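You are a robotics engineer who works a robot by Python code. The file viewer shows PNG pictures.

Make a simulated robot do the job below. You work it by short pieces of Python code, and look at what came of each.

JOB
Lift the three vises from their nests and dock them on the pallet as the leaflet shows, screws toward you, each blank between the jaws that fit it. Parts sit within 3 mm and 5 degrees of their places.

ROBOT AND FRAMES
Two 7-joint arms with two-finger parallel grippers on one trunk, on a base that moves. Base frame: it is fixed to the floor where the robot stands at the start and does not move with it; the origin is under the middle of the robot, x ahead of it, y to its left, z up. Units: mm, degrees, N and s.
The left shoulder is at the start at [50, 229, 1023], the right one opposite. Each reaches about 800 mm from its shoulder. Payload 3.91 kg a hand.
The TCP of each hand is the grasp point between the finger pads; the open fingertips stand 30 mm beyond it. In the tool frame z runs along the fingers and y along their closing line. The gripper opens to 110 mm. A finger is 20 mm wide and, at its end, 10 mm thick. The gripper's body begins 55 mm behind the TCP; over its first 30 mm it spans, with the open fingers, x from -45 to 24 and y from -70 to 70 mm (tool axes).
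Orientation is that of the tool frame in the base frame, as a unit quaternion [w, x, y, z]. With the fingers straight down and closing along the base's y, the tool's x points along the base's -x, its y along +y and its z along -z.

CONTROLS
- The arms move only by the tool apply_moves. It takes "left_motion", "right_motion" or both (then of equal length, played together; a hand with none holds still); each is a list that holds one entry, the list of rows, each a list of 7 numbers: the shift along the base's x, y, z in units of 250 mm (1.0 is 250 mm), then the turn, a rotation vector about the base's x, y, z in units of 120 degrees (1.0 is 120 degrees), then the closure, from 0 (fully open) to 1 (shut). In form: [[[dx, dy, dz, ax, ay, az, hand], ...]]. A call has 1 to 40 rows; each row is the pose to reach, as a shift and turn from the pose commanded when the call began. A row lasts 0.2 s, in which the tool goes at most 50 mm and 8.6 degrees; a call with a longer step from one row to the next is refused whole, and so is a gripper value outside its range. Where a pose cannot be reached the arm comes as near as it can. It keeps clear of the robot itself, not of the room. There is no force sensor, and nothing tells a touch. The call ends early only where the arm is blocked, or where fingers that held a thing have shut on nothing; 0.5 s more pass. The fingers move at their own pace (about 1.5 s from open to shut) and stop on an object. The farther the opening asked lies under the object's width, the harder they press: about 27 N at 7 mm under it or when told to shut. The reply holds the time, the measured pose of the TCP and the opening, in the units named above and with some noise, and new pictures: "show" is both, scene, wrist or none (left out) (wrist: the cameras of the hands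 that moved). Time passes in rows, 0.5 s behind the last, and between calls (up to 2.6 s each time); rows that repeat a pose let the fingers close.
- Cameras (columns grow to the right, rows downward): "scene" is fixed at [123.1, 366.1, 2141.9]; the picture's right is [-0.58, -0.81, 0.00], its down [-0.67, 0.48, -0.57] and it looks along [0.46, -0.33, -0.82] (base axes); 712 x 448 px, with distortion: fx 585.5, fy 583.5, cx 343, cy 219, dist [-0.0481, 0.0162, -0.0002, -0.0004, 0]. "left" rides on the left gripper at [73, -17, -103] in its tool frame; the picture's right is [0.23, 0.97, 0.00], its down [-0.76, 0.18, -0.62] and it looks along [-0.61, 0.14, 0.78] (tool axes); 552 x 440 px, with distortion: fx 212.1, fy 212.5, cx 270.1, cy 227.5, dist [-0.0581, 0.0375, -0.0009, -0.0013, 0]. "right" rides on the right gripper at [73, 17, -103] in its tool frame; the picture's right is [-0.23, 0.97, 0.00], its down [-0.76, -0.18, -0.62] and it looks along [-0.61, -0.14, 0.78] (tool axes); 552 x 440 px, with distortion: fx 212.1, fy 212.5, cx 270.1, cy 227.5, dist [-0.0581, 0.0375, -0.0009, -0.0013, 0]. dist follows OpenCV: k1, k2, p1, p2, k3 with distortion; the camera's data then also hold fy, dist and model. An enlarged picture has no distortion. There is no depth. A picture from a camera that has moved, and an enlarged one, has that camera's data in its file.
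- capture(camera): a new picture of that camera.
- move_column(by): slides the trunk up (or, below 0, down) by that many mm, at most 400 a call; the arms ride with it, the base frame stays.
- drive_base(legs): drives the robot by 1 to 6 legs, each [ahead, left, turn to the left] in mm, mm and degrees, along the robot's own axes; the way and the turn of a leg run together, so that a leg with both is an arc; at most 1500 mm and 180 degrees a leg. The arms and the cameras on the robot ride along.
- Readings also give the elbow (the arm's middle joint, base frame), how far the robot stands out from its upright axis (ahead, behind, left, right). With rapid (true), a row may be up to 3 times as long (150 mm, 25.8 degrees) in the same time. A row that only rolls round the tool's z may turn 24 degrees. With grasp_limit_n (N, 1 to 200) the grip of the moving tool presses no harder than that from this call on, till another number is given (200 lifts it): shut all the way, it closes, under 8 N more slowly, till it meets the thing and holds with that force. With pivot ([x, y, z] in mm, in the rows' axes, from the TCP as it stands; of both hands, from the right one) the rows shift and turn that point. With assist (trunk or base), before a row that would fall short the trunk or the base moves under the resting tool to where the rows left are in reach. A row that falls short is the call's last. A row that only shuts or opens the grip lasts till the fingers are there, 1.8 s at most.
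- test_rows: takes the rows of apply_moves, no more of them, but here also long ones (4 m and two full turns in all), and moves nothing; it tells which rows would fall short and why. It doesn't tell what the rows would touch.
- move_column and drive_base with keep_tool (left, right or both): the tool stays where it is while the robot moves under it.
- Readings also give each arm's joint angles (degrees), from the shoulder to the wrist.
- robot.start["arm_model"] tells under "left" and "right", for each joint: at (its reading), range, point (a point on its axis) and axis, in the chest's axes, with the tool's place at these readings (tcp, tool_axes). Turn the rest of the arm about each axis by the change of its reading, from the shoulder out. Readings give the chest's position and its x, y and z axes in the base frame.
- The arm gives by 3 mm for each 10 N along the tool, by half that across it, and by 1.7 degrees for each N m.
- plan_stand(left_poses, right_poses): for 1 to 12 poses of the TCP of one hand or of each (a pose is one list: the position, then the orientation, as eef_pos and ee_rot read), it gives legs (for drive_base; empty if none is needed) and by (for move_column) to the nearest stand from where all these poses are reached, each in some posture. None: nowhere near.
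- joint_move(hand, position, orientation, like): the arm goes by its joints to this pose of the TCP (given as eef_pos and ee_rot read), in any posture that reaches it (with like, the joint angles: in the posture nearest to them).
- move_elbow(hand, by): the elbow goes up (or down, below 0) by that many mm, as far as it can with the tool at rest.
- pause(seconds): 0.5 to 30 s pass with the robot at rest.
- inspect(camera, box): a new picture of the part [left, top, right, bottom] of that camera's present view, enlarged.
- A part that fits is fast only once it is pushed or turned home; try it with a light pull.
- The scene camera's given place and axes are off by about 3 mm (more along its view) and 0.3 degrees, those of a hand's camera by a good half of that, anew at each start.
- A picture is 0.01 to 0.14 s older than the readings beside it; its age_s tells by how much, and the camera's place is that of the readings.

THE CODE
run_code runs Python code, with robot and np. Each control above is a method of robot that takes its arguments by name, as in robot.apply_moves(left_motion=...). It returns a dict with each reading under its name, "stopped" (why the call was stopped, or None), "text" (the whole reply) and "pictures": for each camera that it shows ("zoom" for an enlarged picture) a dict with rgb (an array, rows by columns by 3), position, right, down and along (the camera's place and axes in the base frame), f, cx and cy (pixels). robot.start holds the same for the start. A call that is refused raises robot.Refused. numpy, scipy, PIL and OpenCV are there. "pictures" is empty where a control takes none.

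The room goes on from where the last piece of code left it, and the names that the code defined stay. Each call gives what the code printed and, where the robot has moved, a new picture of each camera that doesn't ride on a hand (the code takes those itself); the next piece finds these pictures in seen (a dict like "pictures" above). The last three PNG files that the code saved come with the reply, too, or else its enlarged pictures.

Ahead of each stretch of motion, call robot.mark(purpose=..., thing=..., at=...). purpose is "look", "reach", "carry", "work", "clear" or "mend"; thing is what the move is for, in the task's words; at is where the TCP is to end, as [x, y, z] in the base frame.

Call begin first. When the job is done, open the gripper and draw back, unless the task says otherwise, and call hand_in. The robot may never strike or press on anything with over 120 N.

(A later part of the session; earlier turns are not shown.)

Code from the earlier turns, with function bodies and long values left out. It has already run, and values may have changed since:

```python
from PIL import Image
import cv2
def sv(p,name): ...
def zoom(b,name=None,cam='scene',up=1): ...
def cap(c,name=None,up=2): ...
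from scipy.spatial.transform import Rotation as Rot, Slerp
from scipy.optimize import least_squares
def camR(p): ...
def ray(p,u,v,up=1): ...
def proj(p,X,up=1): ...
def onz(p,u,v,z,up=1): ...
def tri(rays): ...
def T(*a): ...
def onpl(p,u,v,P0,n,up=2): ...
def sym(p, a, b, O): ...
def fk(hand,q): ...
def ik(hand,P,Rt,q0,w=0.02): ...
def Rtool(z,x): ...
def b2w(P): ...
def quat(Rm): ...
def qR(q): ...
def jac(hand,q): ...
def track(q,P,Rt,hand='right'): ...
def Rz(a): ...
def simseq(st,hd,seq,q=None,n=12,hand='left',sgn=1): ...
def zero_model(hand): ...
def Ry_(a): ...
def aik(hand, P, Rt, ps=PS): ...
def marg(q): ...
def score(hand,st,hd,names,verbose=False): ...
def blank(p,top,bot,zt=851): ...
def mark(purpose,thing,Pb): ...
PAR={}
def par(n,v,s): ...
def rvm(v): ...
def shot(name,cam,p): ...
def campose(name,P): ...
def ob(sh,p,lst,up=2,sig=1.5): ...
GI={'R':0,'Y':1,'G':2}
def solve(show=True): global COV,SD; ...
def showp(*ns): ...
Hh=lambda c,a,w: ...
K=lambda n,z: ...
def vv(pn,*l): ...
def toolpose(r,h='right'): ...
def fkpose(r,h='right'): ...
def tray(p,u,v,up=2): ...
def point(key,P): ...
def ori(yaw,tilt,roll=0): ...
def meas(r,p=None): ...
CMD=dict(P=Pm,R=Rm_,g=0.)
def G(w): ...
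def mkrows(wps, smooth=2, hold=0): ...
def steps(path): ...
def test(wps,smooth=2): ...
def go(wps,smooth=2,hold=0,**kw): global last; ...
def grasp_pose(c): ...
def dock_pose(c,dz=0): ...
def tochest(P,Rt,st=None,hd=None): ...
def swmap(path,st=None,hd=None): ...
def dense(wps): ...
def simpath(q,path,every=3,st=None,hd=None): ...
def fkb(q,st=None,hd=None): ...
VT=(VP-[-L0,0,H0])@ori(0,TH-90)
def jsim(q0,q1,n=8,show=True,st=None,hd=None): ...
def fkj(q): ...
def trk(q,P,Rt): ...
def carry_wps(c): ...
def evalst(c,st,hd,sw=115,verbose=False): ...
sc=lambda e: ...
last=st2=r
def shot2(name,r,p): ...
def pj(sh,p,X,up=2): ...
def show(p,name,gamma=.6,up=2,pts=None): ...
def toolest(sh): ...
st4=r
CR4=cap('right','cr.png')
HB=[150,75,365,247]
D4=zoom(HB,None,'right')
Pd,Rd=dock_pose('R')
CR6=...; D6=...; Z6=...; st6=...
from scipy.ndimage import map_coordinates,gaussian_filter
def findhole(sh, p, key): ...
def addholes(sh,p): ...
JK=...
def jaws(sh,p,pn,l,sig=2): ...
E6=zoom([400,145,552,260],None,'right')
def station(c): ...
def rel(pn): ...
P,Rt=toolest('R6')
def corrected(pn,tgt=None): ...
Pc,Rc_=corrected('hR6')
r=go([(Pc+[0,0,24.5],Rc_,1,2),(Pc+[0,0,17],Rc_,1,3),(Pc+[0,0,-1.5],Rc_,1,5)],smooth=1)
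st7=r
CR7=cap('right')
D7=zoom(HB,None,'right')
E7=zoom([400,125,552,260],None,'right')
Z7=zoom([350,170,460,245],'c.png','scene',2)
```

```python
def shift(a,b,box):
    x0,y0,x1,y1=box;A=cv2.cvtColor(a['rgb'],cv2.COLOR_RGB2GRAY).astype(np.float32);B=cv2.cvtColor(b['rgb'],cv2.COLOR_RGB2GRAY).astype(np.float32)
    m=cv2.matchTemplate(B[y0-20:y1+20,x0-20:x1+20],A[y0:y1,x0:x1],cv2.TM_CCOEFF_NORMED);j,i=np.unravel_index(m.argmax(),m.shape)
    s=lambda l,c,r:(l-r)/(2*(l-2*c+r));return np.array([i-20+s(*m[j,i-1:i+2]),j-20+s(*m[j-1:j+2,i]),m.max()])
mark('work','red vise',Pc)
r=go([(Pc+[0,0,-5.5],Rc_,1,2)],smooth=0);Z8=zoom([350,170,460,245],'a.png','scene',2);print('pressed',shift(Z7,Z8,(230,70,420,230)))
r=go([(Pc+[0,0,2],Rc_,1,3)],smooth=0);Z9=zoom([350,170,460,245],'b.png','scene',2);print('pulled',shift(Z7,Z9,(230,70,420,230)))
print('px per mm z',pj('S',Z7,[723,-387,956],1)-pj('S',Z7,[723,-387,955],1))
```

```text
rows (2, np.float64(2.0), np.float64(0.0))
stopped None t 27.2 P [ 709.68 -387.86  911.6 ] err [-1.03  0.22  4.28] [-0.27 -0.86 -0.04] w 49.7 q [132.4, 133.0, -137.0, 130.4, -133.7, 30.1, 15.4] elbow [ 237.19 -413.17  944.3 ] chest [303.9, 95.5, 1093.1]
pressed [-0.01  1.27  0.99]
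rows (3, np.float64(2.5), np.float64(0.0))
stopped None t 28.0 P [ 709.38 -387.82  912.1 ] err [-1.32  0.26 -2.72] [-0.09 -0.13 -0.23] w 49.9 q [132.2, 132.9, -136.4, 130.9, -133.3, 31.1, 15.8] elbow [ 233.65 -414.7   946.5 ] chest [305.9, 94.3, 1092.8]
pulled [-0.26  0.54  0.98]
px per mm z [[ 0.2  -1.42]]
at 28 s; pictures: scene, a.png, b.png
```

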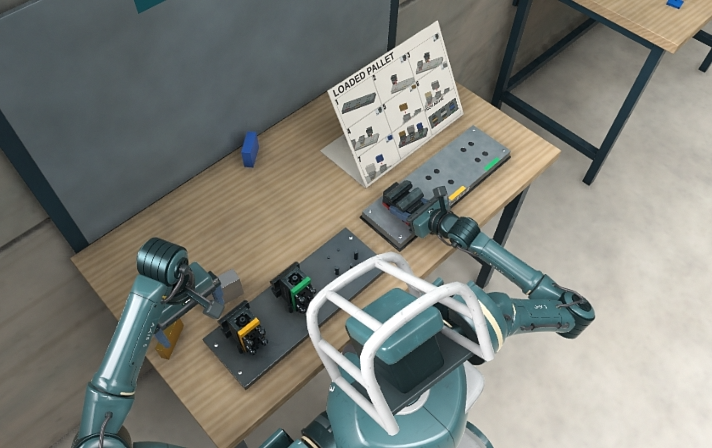

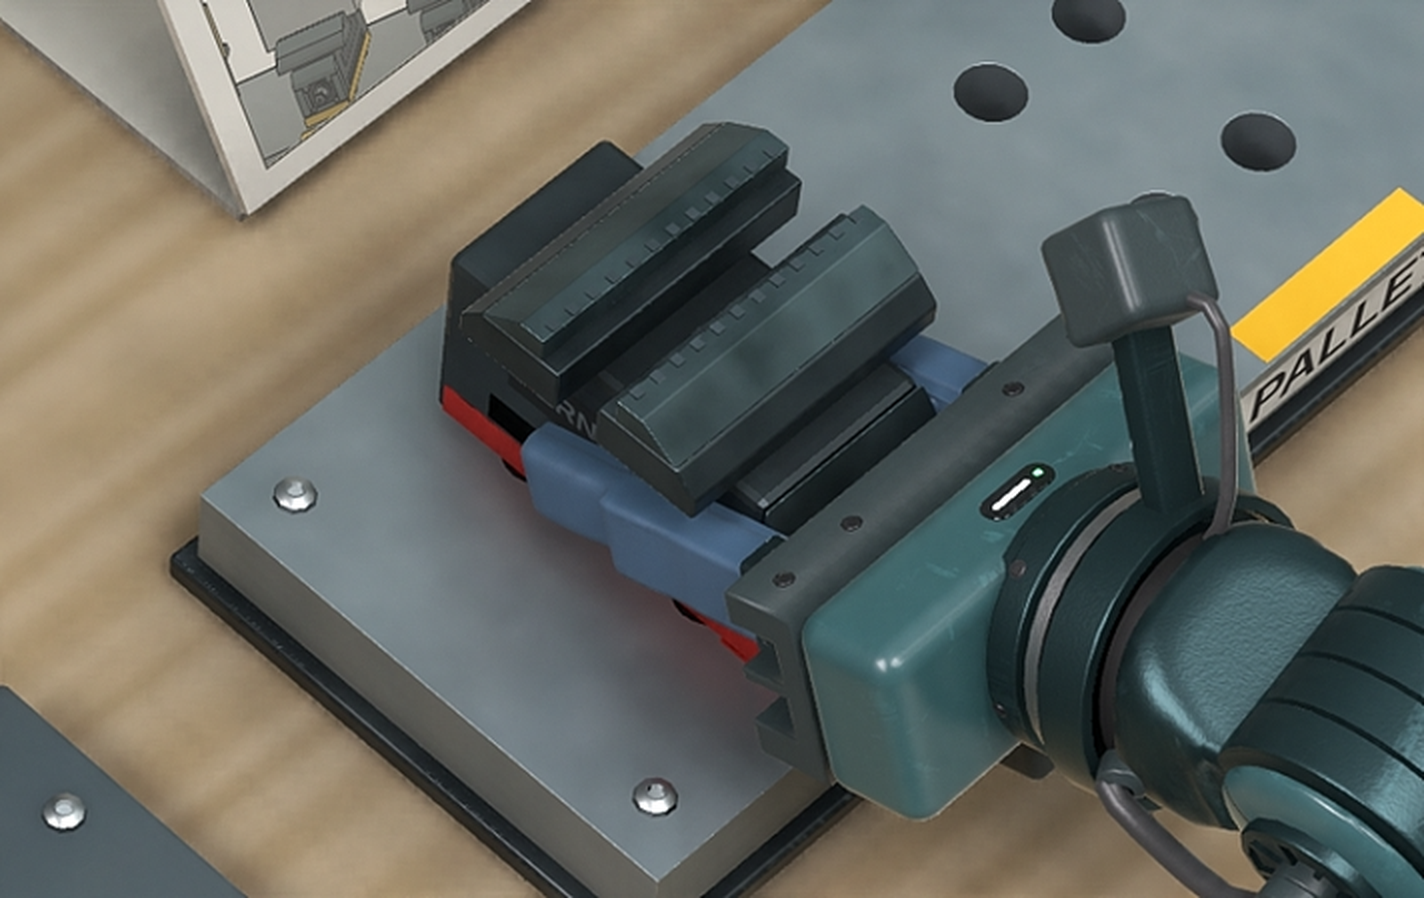

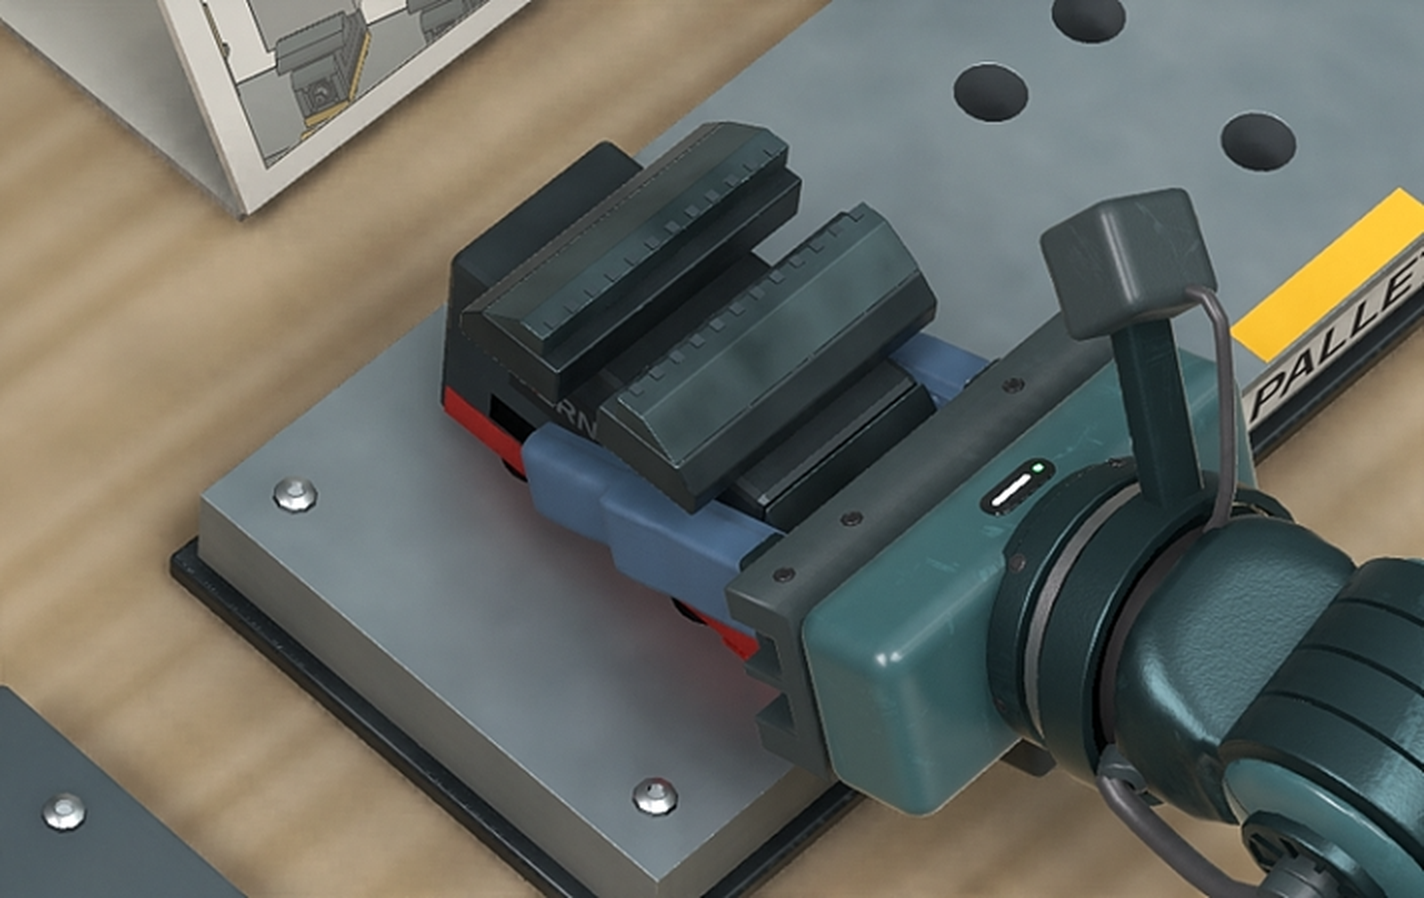

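```python
PgY,Rg=grasp_pose('Y');PpreY=PgY-85*Rg[:,2];print(PgY)
wr=[(Pc+[-12,0,75],Rc_,G(98),3),([735,-300,1040],ori(0,-30),G(98),5),([745,-60,1045],ori(0,12),G(98),7),(PpreY+[0,-40,18],Rg,G(98),4),(PpreY,Rg,G(98),2)]
test(wr)
q=simpath(last['right_joint angles'],mkrows(wr)[1],4)
n=len(mkrows(wr)[0]);dl=b2w([-90,245,0])/250
lrows=[[float(x) for x in np.r_[dl*(lambda t:t*t*(3-2*t))(min(1,(k+1)/14)),0,0,0,0]] for k in range(n)]
print(robot.test_rows(left_motion=[lrows],right_motion=[mkrows(wr)[0]])['text'])
```

```text
[719.88 132.08 933.76]
(23, np.float64(38.3), np.float64(7.7)) every row is in reach
4 [ 702. -383.  984.] [ 129.  128. -120.  136. -122.   43.   19.] 0.0 elz 975
8 [ 728. -318. 1030.] [ 133.   93. -112.  130. -102.   78.   39.] 0.1 elz 1087
12 [ 739. -197. 1042.] [ 130.   59. -111.  116.  -76.   87.   55.] 0.0 elz 1198
16 [ 745.  -59. 1044.] [ 121.   30. -108.   93.  -54.   94.   59.] 0.0 elz 1232
20 [ 753.   87. 1029.] [ 112.    2. -105.   64.  -44.   99.   61.] 0.0 elz 1207
23 [ 753.  132. 1012.] [ 110.   -6. -105.   55.  -44.   99.   60.] 0.1 elz 1190
left hand would fall short: row 10, 11, 12, 13, 14, 15, 16, 17, 18, 19, 20, 21, 22, 23 (row 10: joint 1, 6 at its end (1 is at the shoulder); short by 13.0 mm and 0.0 degrees; another posture of the arm reaches the last pose; with assist the robot looks for a place from which the rows are in reach)
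at 28 s; pictures: scene
```

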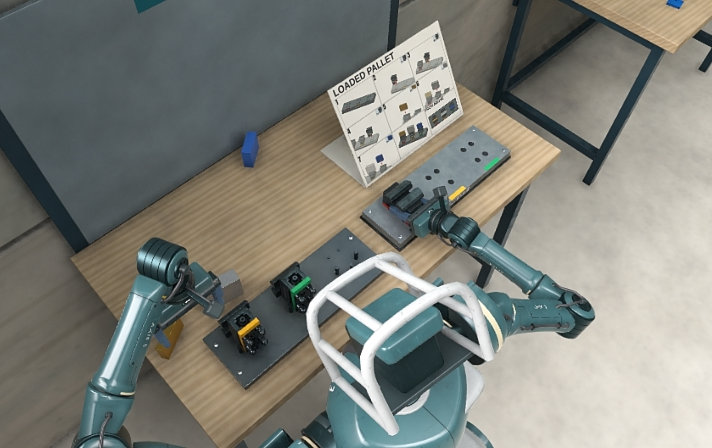

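```python
def lmove(d,n,m=14):
    dl=b2w(d)/250
    return [[float(x) for x in np.r_[dl*(lambda t:t*t*(3-2*t))(min(1,(k+1)/m)),0,0,0,0]] for k in range(n)]
t=robot.test_rows(left_motion=[lmove([-60,220,-110],n)],right_motion=[mkrows(wr)[0]])['text'];print(t)
if t.startswith('every'):
    mark('clear','red vise',Pc+[0,0,-2])
    r=go([(Pc+[0,0,-2],Rc_,1,1),(None,None,G(98),1)],smooth=0);st10=r
    CR10=cap('right');D10=zoom(HB,None,'right');show(D10,'b.png',.5);E10=zoom([400,125,552,260],None,'right')
    Z10=zoom([350,170,460,245],'a.png','scene',2);print(shift(Z7,Z10,(230,70,420,230)))
```

```text
every row is in reach
rows (2, np.float64(4.0), np.float64(0.0))
stopped None t 29.6 P [ 709.59 -388.46  910.6 ] err [-1.11 -0.37 -0.22] [-0.04  0.12 -0.07] w 98.2 q [132.2, 132.4, -136.8, 130.2, -133.2, 30.8, 15.8] elbow [ 236.13 -415.04  948.3 ] chest [304.0, 96.7, 1092.8]
[-0.55  1.96  0.94]
at 30 s; pictures: scene, b.png, a.png
```

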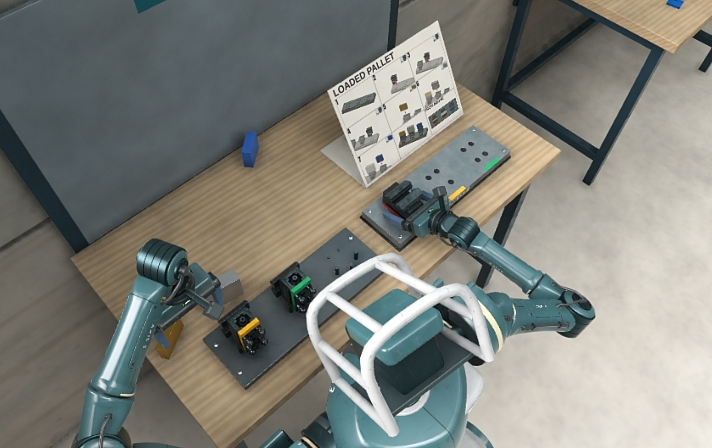

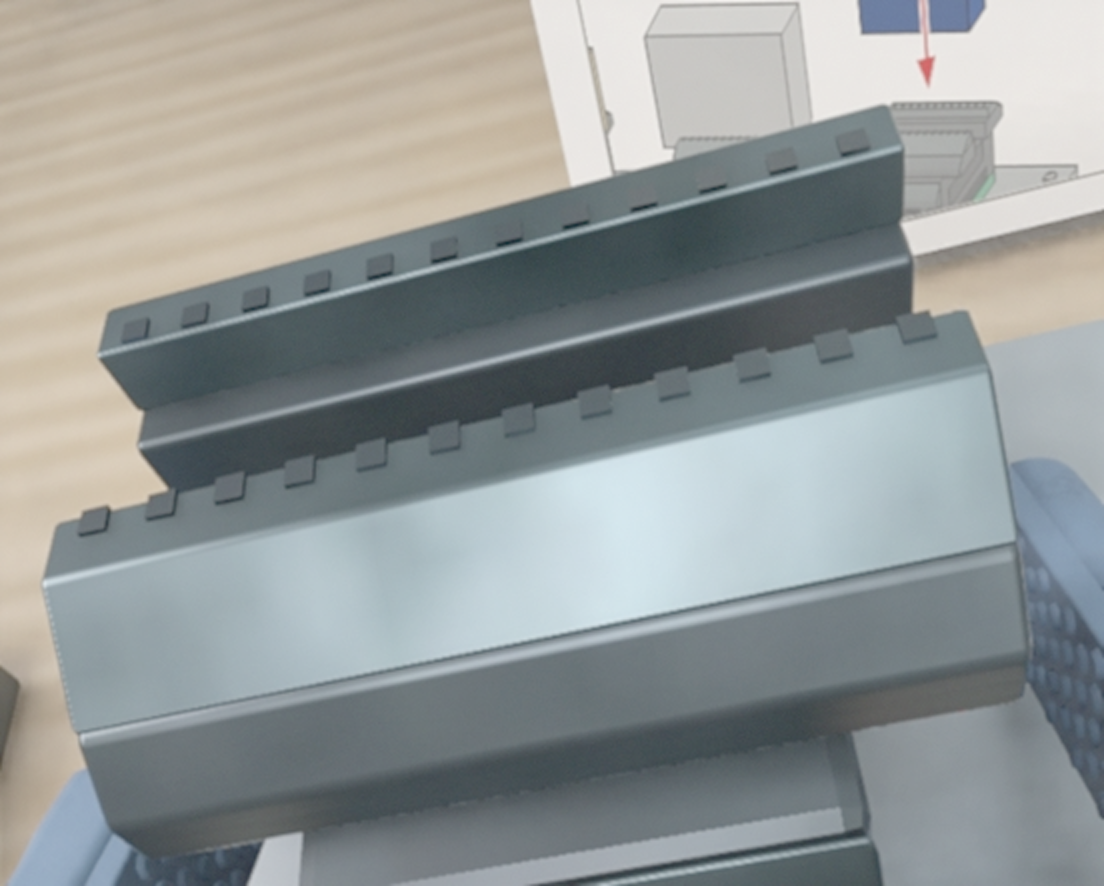

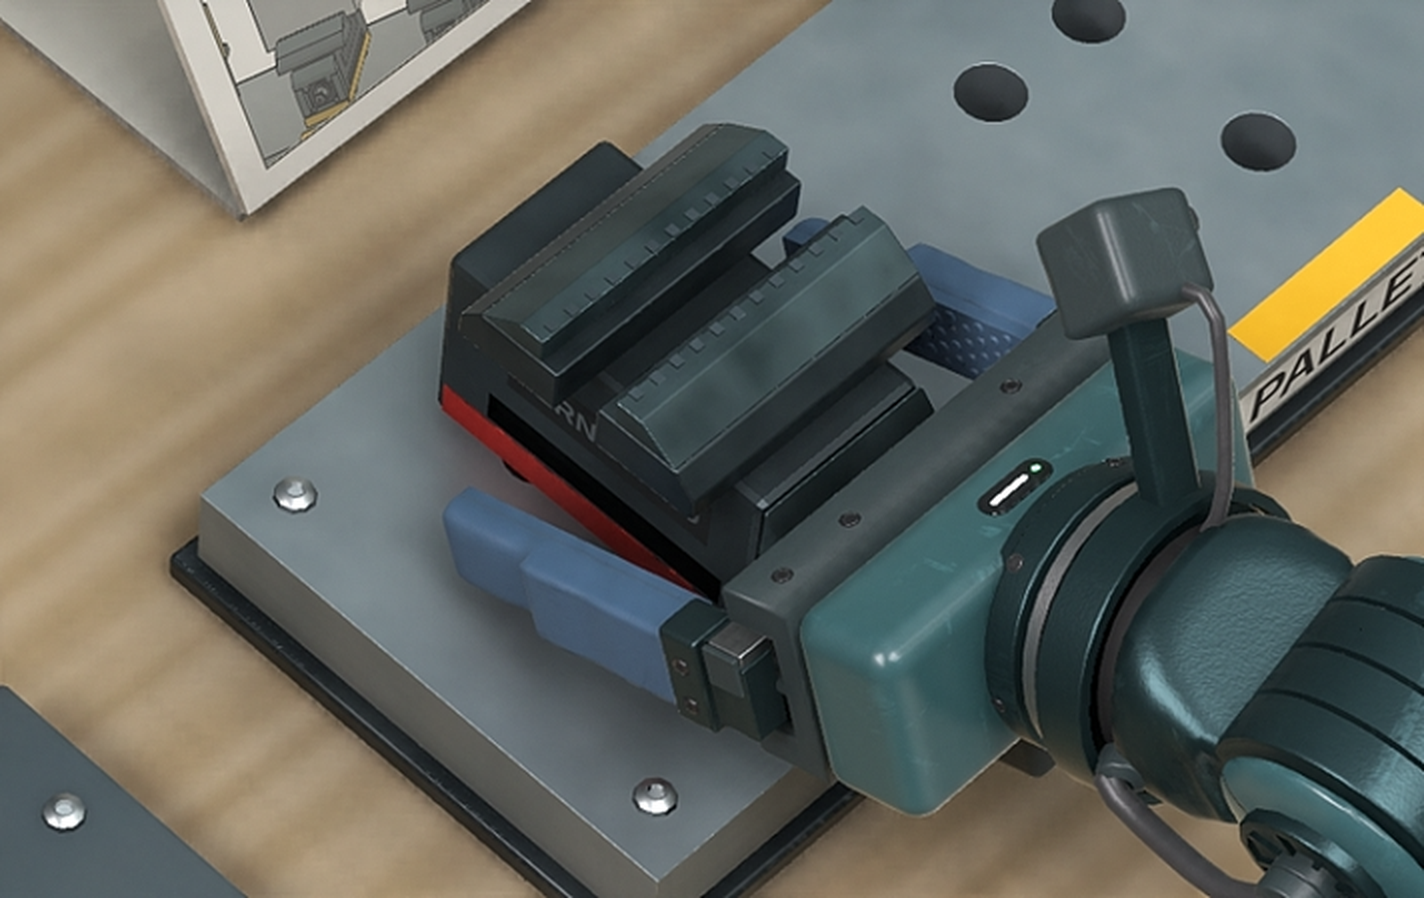

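```python
wr[0]=(Pc+[-12,0,88],Rc_,G(98),3)
mark('reach','yellow vise',PgY)
r=go(wr,left_motion=[lmove([-60,220,-110],len(mkrows(wr)[0]))]);st11=r
CR11=cap('right','cr.png');shot2('R11',st11,CR11)
C4=zoom([180,60,340,230],None,'right')
def jpts(sh,p,pn,extra=[]): return pj(sh,p,np.array([point(('v',pn)+k,PAR) for k in JK+extra]))
BK=[('b0',1),('b0',-1),('b1',1),('b1',-1),('hex',1)]
pp=jpts('R11',C4,'nY',BK);print(pp.round(0).tolist());show(C4,'a.png',.5)
Z11=zoom([350,170,460,245],'b.png','scene',2)
```

```text
rows (23, np.float64(38.3), np.float64(7.7))
stopped None t 34.6 P [ 751.14  133.97 1011.6 ] err [-1.96  1.81 -0.41] [-0.15  0.04 -0.09] w 98.2 q [109.1, -6.4, -104.2, 55.0, -45.2, 99.7, 61.0] elbow [ 658.69 -113.33 1187.5 ] chest [304.0, 96.8, 1093.2]
[[298.0, 200.0], [777.0, 65.0], [296.0, 226.0], [785.0, 89.0], [315.0, 266.0], [787.0, 138.0], [316.0, 287.0], [792.0, 159.0], [284.0, 374.0], [832.0, 233.0], [281.0, 405.0], [841.0, 263.0], [301.0, 497.0], [857.0, 363.0], [335.0, 589.0], [867.0, 468.0], [528.0, 824.0], [804.0, 771.0], [513.0, 795.0], [801.0, 739.0], [643.0, 748.0]]
at 35 s; pictures: scene, cr.png, a.png, b.png
```

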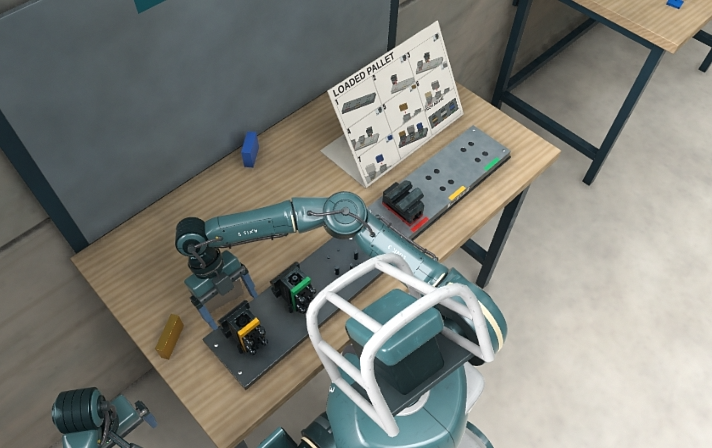

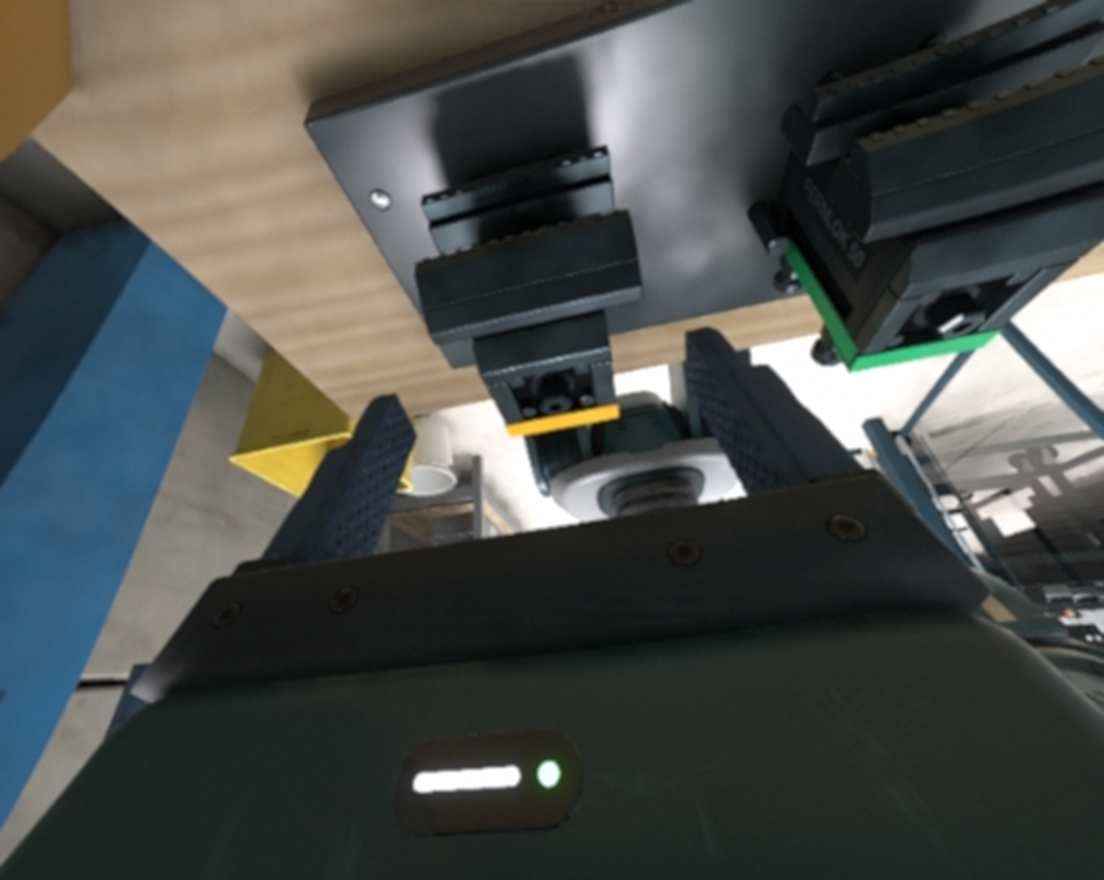

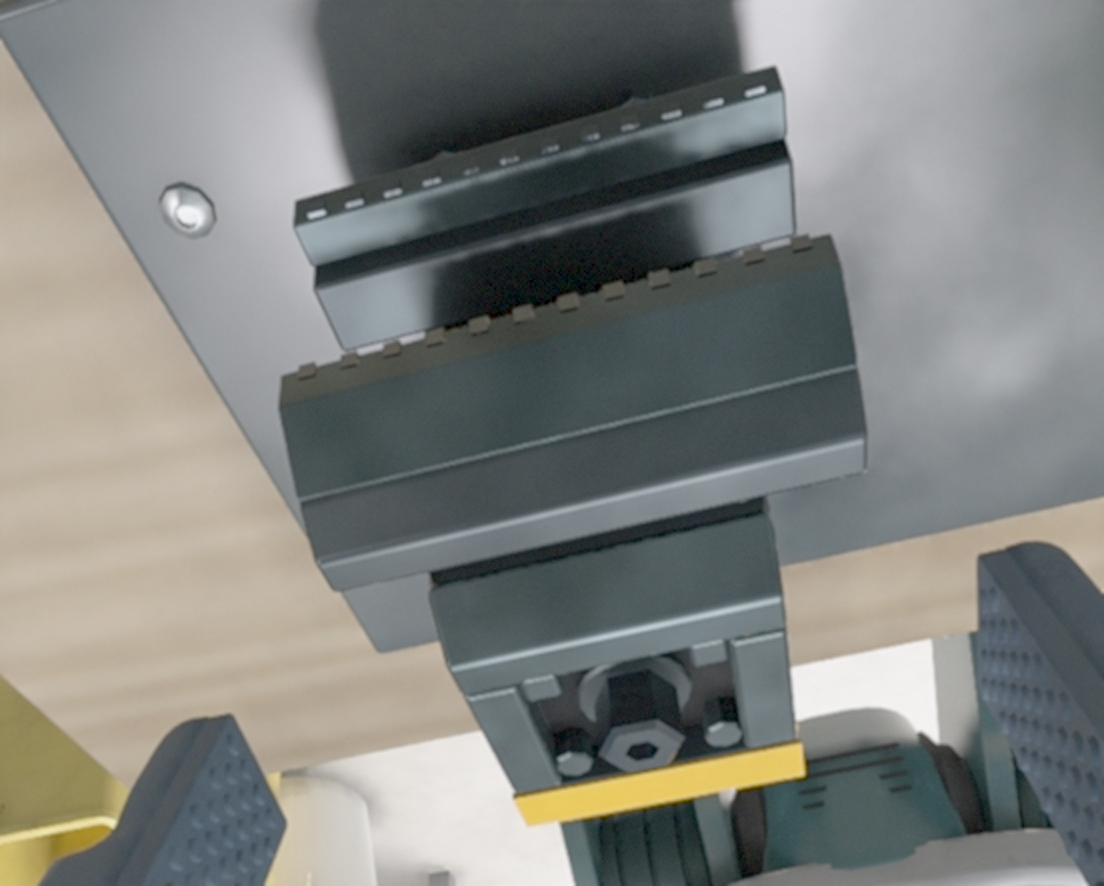

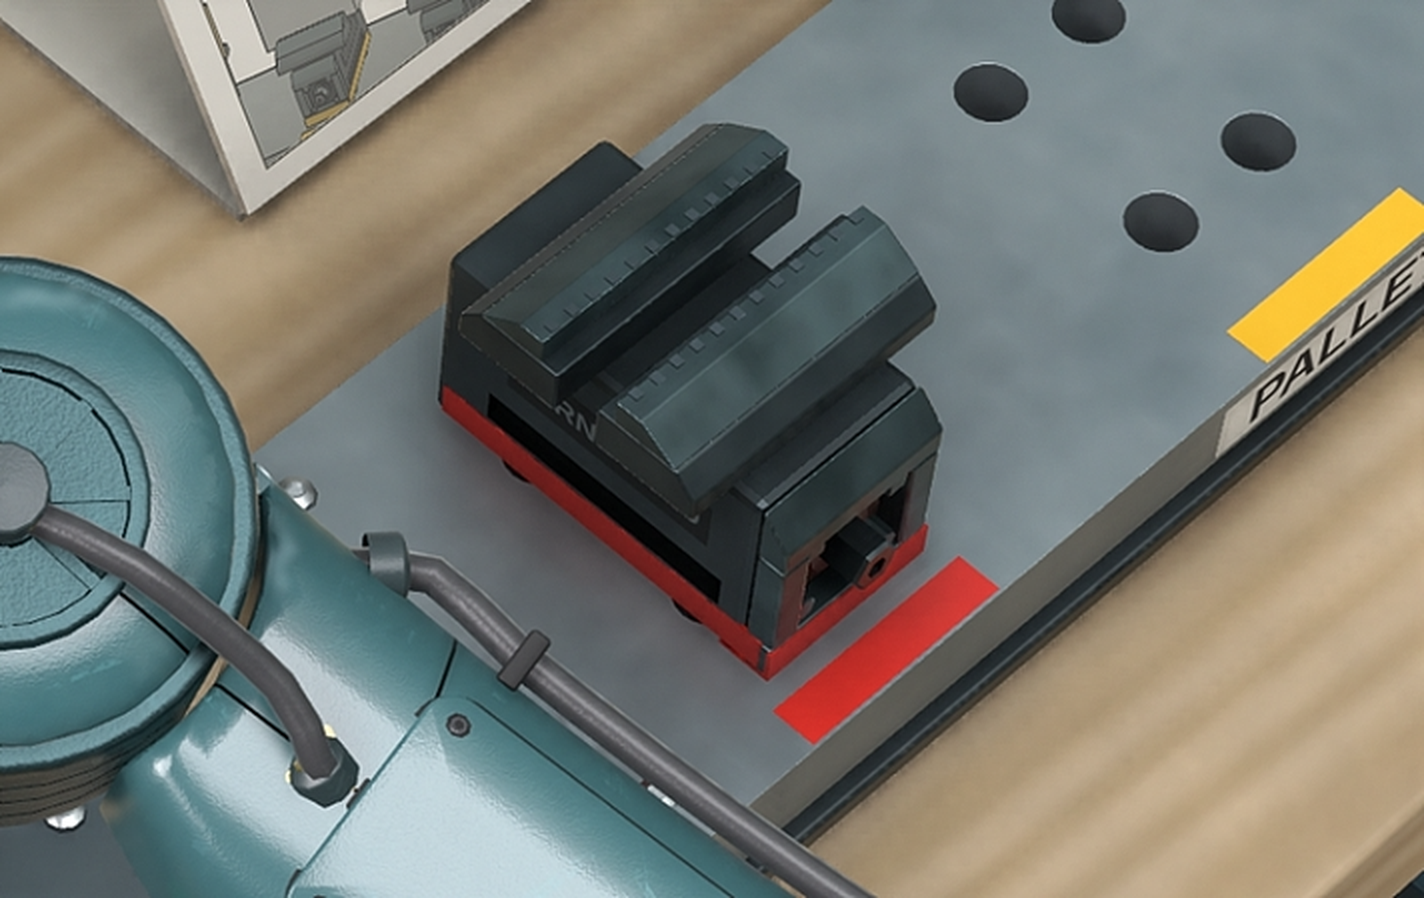

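```python
jaws('R11',C4,'nY',[(296,201),(776,66),(293,227),(784,90),(315,268),(787,139),(314,289),(792,160),(281,376),(831,234),(278,407),(841,264),(299,499),(857,365),(334,591),(867,470)])
ob('R11',C4,vv('nY',(('b0',1),528,825),(('b0',-1),805,775),(('b1',1),512,798),(('b1',-1),802,742),(('hex',1),642,751))+[(K('nfl','ns'),187,215),(K('ncl','np'),380,654)])
shot2('R10',st10,CR10);par('hR10',[723,-387,882,0,0,0],[10,10,10,.1,.1,3])
jaws('R10',D10,'hR10',[(108,311),(888,103),(98,356),(904,147),(141,411),(902,221),(138,448),(913,258),(56,524),(967,310),(43,584),(989,367),(79,733),(1016,541),(153,857),(1023,696)]);addholes('R10',E10)
jaws('S',Z11,'hR10',[(519,322),None,(540,342),(788,147),(541,357),None,(558,375),(801,181),(609,404),(863,205),None,(885,222),(673,469),(919,270),(691,518),(935,320)])
ob('S',Z11,vv('hR10',(('b0',1),767,681),(('b0',-1),922,551),(('b1',1),770,655),(('b1',-1),928,526),(('hex',1),877,567)))
solve();showp('m_right','nY','pal','g','joff');rel('hR10')
def bias(sh):
    P,Rt=toolest(sh);b=P-CMD['P'];print('bias',b,np.degrees(Rot.from_matrix(Rt@CMD['R'].T).as_rotvec()));return b
b=bias('R11')
```

```text
holes 3
rms 0.6
  out S ('v', 'hR7', 'j0', 1, -1) [ 3.02 -0.87]
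  out S ('v', 'hR7', 'j1', 1, -1) [ 3.15 -1.32]
  out S ('v', 'hR10', 'j0', 1, -1) [ 3.41 -0.72]
m_right [-0.38 -0.52  2.81 -0.05  0.15 -0.08] +- [0.26 0.3  0.38 0.05 0.05 0.04]
nY [691.98 132.19 920.71  -0.07   0.01   0.14] +- [0.41 0.38 0.43 0.07 0.1  0.08]
pal [ 723.08 -537.36  881.54    0.05] +- [0.41 0.45 0.4  0.05]
g [10.93 17.83 14.15] +- [0.06 0.14 0.33]
joff [0.47] +- [0.24]
rel hR10 [ 0.44 -0.13 -0.32 -0.02 -0.02  0.12]
bias [-1.38  2.21 -0.69] [-0.09  0.02 -0.05]
at 35 s; pictures: none, as the robot has not moved
```

```python
Pg,Rg=grasp_pose('Y');Pg=Pg+[.6,-1.4,1.2];mark('reach','yellow vise',Pg)
r=go([(Pg-15*Rg[:,2],Rg,G(88),3),(Pg,Rg,G(80),2),(Pg,Rg,G(76),1),(Pg,Rg,1,1)],smooth=1);st12=r
CR12=cap('right');D12=zoom([140,60,380,260],None,'right');show(D12,'b.png',.5)
Z12=zoom([190,285,300,360],'a.png','scene',2)
Pd,Rd=dock_pose('Y');Rd2=rvm([.3,-1.3,.3])@Rd;Pd2=Pd+[.7,-.5,2.7]
w=[(Pg+[0,0,12],Rg,1,2),(Pg+[0,0,55],Rg,1,2),(Pg+[3,-10,125],Rg,1,2),([735,-100,1068],ori(0,15),1,5),([745,-330,1062],ori(0,-15),1,6),([725,-500,1045],ori(0,-52),1,5),(Pd2+[0,0,80],Rd2,1,3),(Pd2+[0,0,29],Rd2,1,3)]
def clear_report(path,obst,pts):
    out=[]
    for P,R_,_ in path:
        V=pts@R_.T+P;out.append(round(min(np.linalg.norm(np.maximum(0,np.maximum(np.array(lo)-V.max(0),V.min(0)-np.array(hi)))) for lo,hi in obst)))
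    print('clear',out)
BOXN=lambda y:([668,y-39,870],[769,y+39,979]);BOXD=lambda y:([665,y-39,882],[774,y+39,958])
clear_report(mkrows(w)[1],[BOXN(-18),BOXD(-387.5)],VT);test(w+[(Pd2+[0,0,-4],Rd2,1,2)])
```

```text
rows (8, np.float64(22.9), np.float64(0.0))
stopped None t 36.9 P [720.5  131.43 936.3 ] err [-0.07  0.64  1.39] [ 0.1   0.02 -0.03] w 50.3 q [104.0, -2.5, -107.2, 69.0, -48.9, 88.0, 66.0] elbow [ 668.5  -136.68 1162.  ] chest [304.0, 96.7, 1093.2]
clear [72, 72, 72, 72, 70, 67, 52, 26, 20, 21, 22, 22, 48, 84, 103, 68, 41, 36, 33, 30, 28, 27, 37, 50, 61, 70, 73, 73, 73, 73]
(32, np.float64(44.2), np.float64(7.4)) every row is in reach
at 37 s; pictures: scene, b.png, a.png
```

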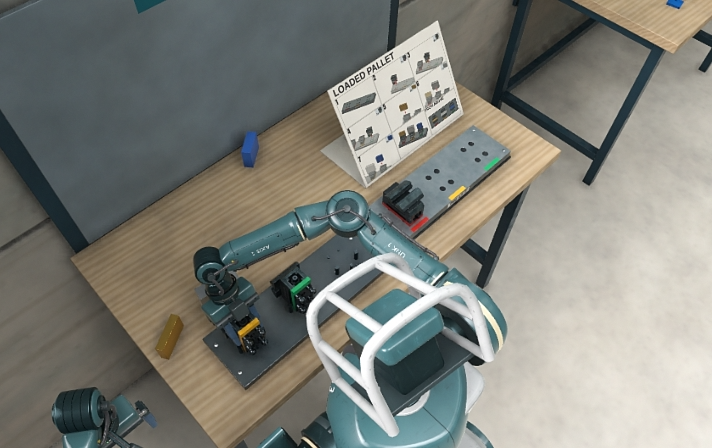

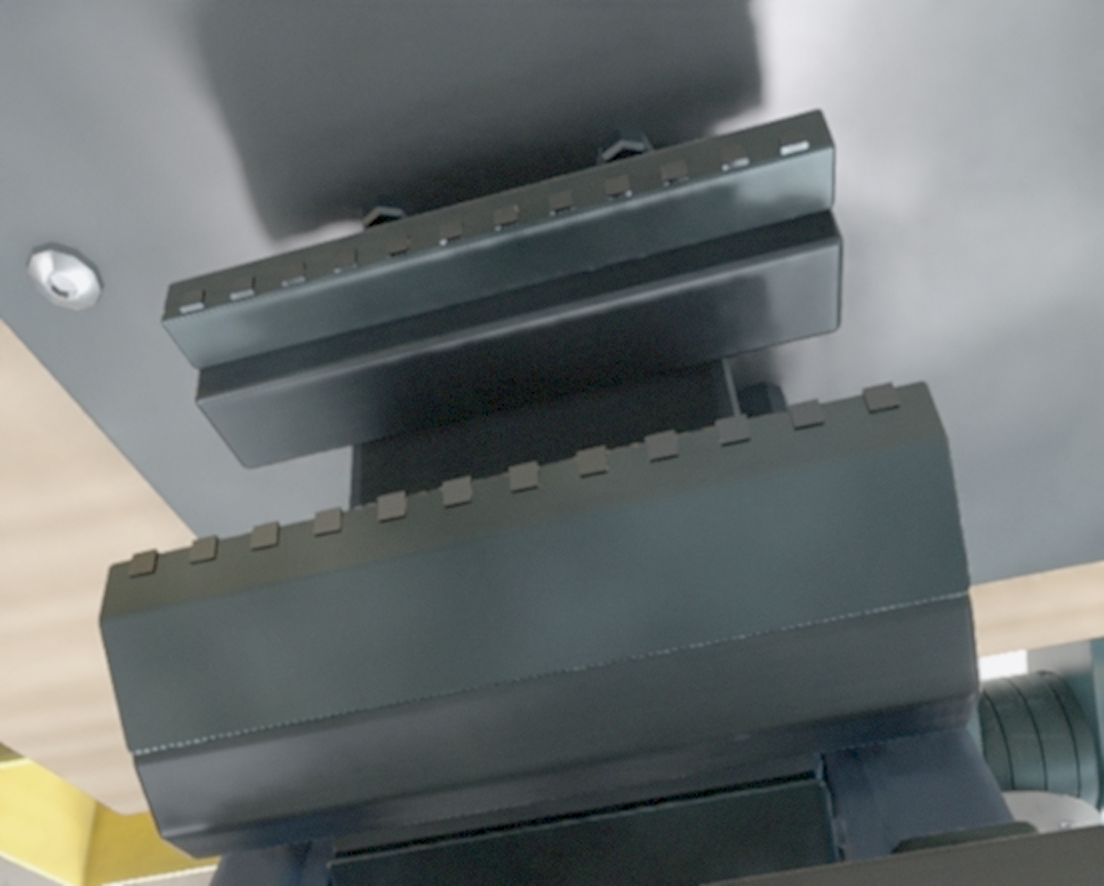

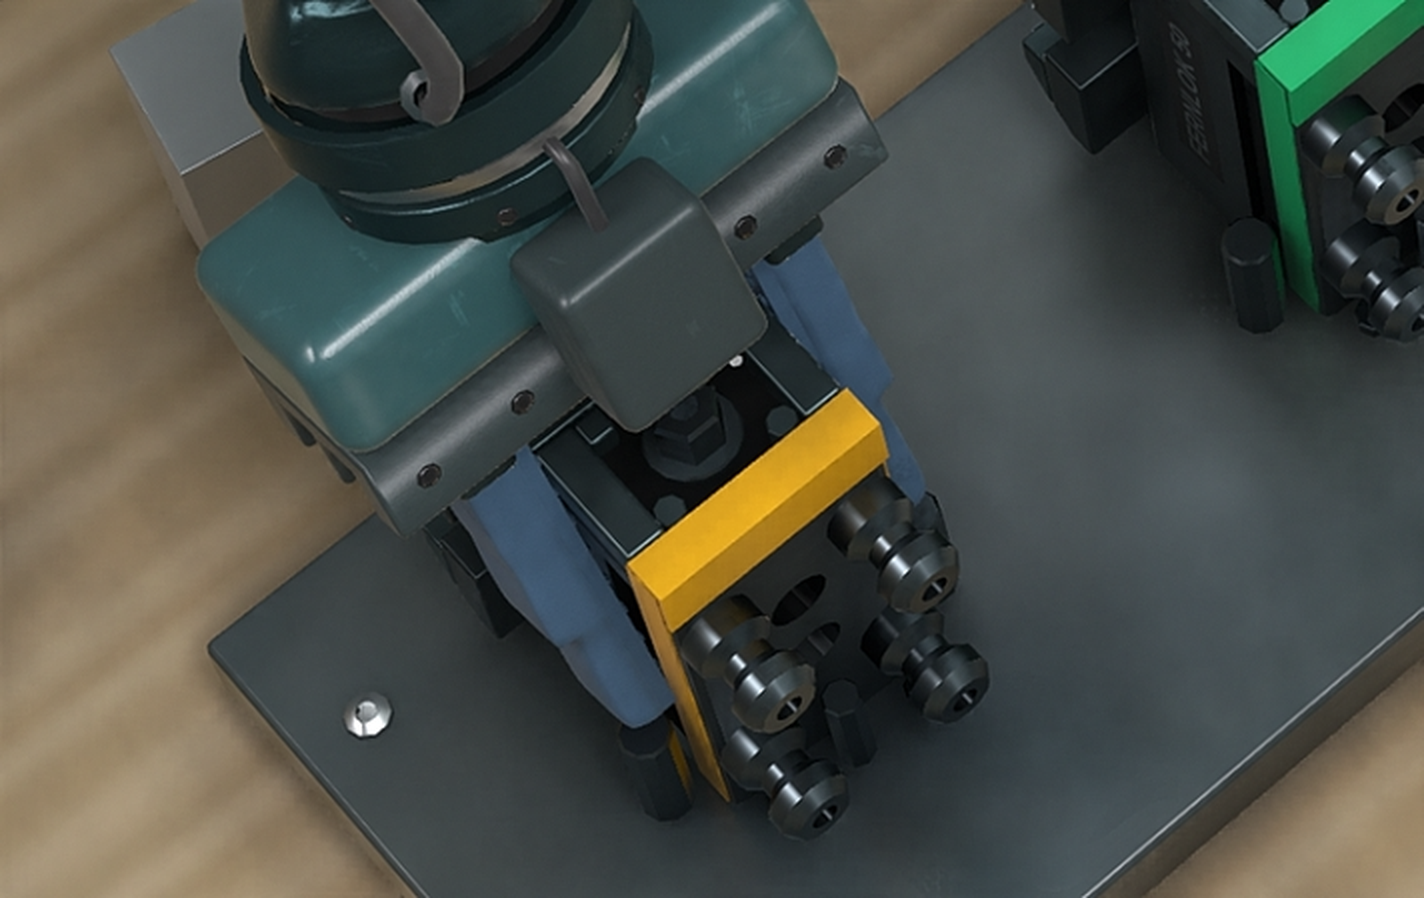

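```python
Pd2=Pd2+[-1.5,0,0]
w=[(Pg+[0,0,12],Rg,1,2),(Pg+[0,0,55],Rg,1,2),(Pg+[3,-10,132],Rg,1,2.5),([735,-100,1076],ori(0,15),1,5.5),([745,-330,1068],ori(0,-15),1,6),([725,-500,1048],ori(0,-52),1,5),(Pd2+[0,0,80],Rd2,1,3),(Pd2+[0,0,42],Rd2,1,2),(Pd2+[0,0,29],Rd2,1,2)]
clear_report(mkrows(w)[1],[BOXN(-18),BOXD(-387.5)],VT)
t=robot.test_rows(right_motion=[mkrows(w)[0]])['text'];print(t)
HB2=[140,60,380,260]
if t.startswith('every'):
    mark('carry','yellow vise',Pd2)
    r=go(w);st13=r
    CR13=cap('right','cr.png');D13=zoom(HB2,None,'right');show(D13,'b.png',.5);E13=zoom([400,135,552,260],None,'right')
    Z13=zoom([385,138,495,213],'c.png','scene',2)
```

```text
clear [72, 72, 72, 72, 71, 68, 61, 45, 26, 27, 28, 30, 30, 52, 86, 106, 72, 47, 42, 38, 34, 32, 30, 39, 50, 61, 70, 73, 73, 73, 73, 73]
every row is in reach
rows (32, np.float64(40.2), np.float64(7.4))
stopped None t 43.7 P [ 709.38 -537.93  937.2 ] err [ 0.1  -0.05 -4.04] [ 0.19  0.66 -0.28] w 49.9 q [139.2, 129.6, -123.0, 104.1, -89.2, 41.2, -28.6] elbow [ 263.67 -428.33  946.2 ] chest [305.5, 95.4, 1093.5]
at 44 s; pictures: scene, cr.png, b.png, c.png
```

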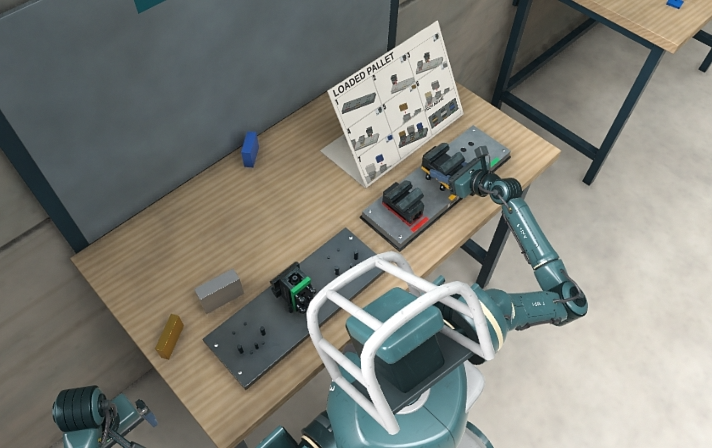

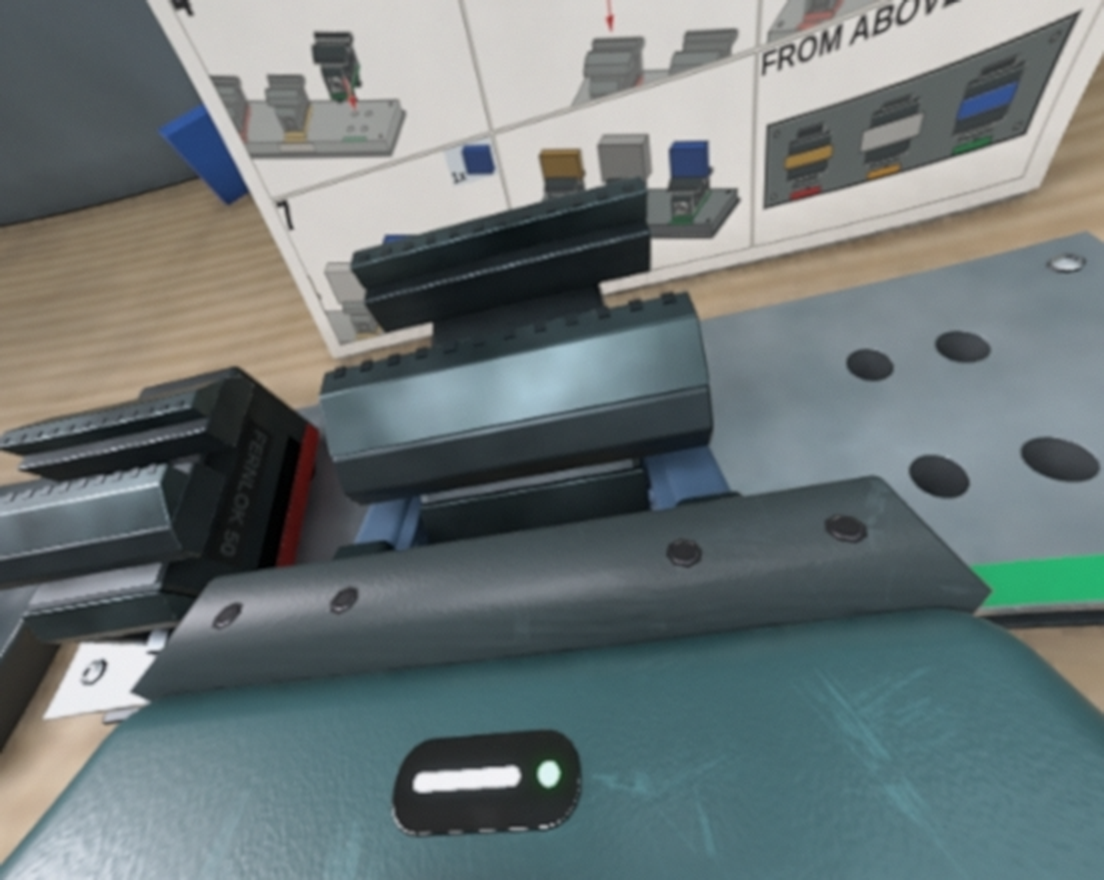

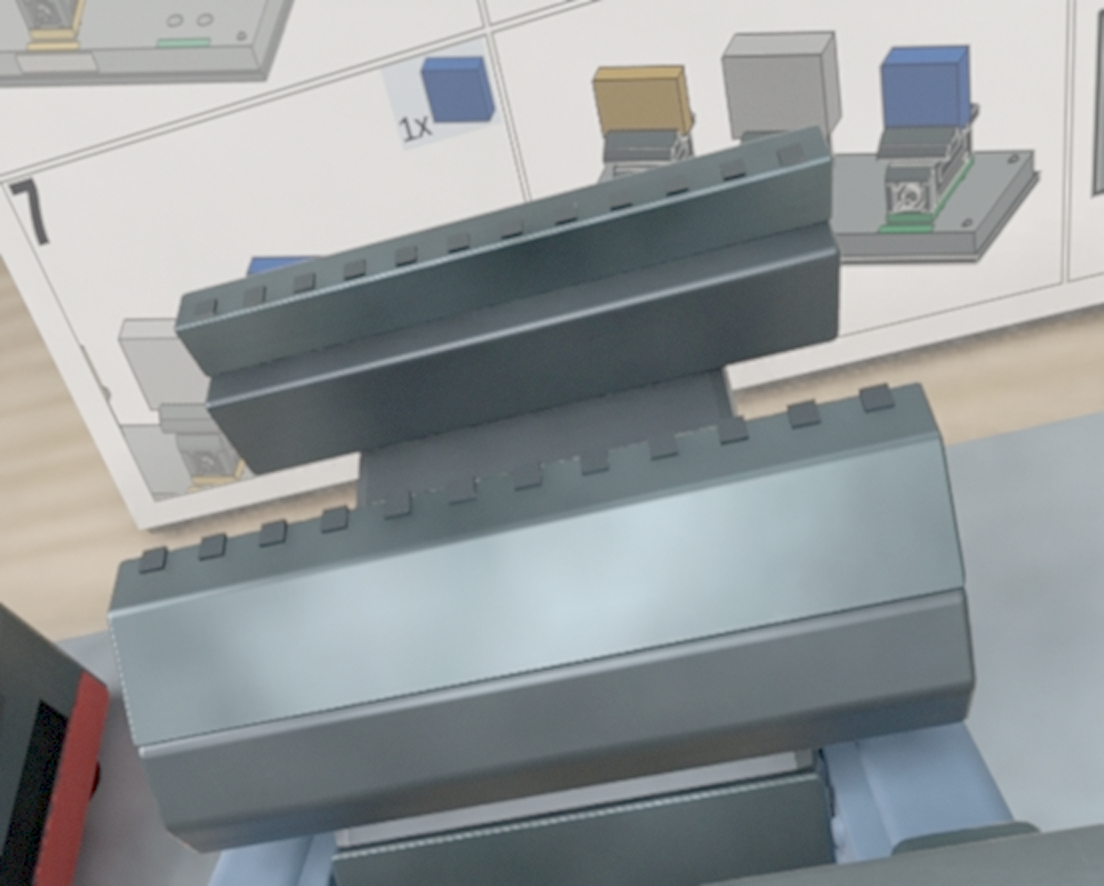

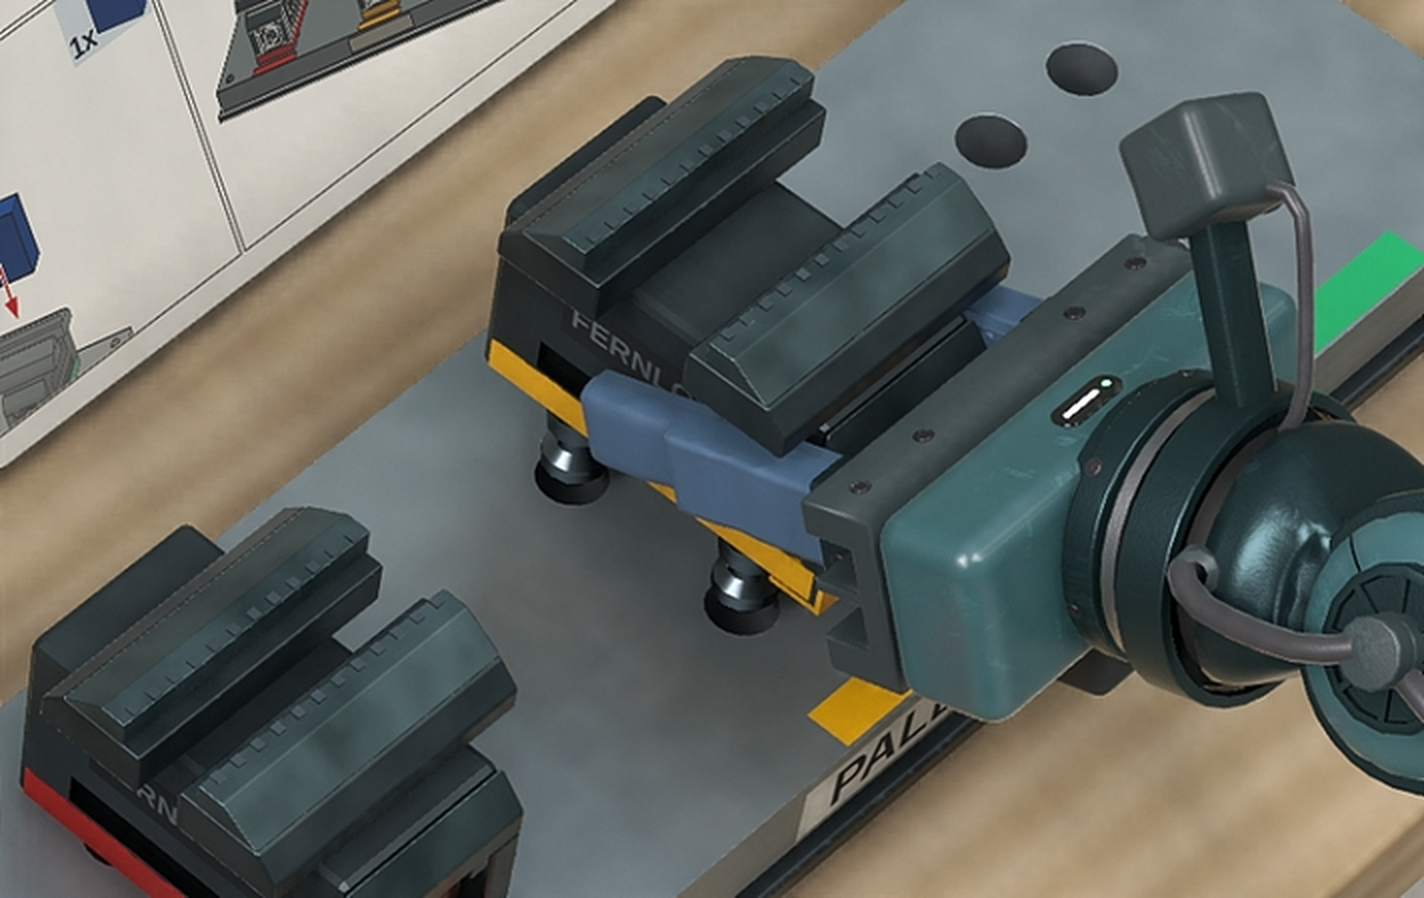

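```python
shot2('R13',st13,CR13);par('hY13',[723,-537,910,0,0,0],10)
jaws('R13',D13,'hY13',[(183,295),(820,124),(175,329),(832,158),(210,379),(831,221),(206,408),(840,250),(120,563),(919,382),(107,616),(942,434),(135,747),(966,586),(197,855),(967,719)])
jaws('S',Z13,'hY13',[(563,236),None,(584,255),(814,75),(584,271),None,(601,288),(826,110),(708,341),(941,162),(731,358),(964,179),(769,405),(996,226),(782,456),(1008,274)],sig=2.5)
addholes('R13',E13);solve();rel('hY13');bias('R13');Pc,Rc_=corrected('hY13');print(Pc,Pd2)
```

```text
holes 4
rms 0.59
  out S ('v', 'hR7', 'j0', 1, -1) [ 3.07 -0.9 ]
  out S ('v', 'hR7', 'j1', 1, -1) [ 3.16 -1.33]
  out S ('v', 'hR10', 'j0', 1, -1) [ 3.46 -0.76]
rel hY13 [ 0.12 -0.43 25.66  0.4   1.12 -0.  ]
bias [-0.12 -0.19 -3.84] [ 0.21  0.67 -0.24]
[ 708.49 -537.21  915.29] [ 709.28 -537.88  912.24]
at 44 s; pictures: none, as the robot has not moved
```

```python
mark('carry','yellow vise',Pc)
r=go([(Pc+[0,0,23],Rc_,1,2),(Pc+[0,0,16],Rc_,1,3),(Pc+[0,0,-2],Rc_,1,5),(Pc+[0,0,-7.5],Rc_,1,2)],smooth=1);st14=r
CR14=cap('right');D14=zoom(HB2,None,'right');show(D14,'b.png',.5);E14=zoom([400,115,552,260],None,'right')
Z14=zoom([385,138,495,213],'c.png','scene',2)
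```

```text
rows (13, np.float64(3.6), np.float64(0.6))
stopped None t 46.6 P [ 708.27 -537.17  912.5 ] err [-0.22  0.04  4.71] [ 0.17 -0.32 -0.06] w 50.1 q [141.6, 132.8, -127.1, 102.5, -87.2, 37.9, -35.4] elbow [ 260.13 -416.63  930.2 ] chest [305.0, 95.4, 1093.4]
at 47 s; pictures: scene, b.png, c.png
```

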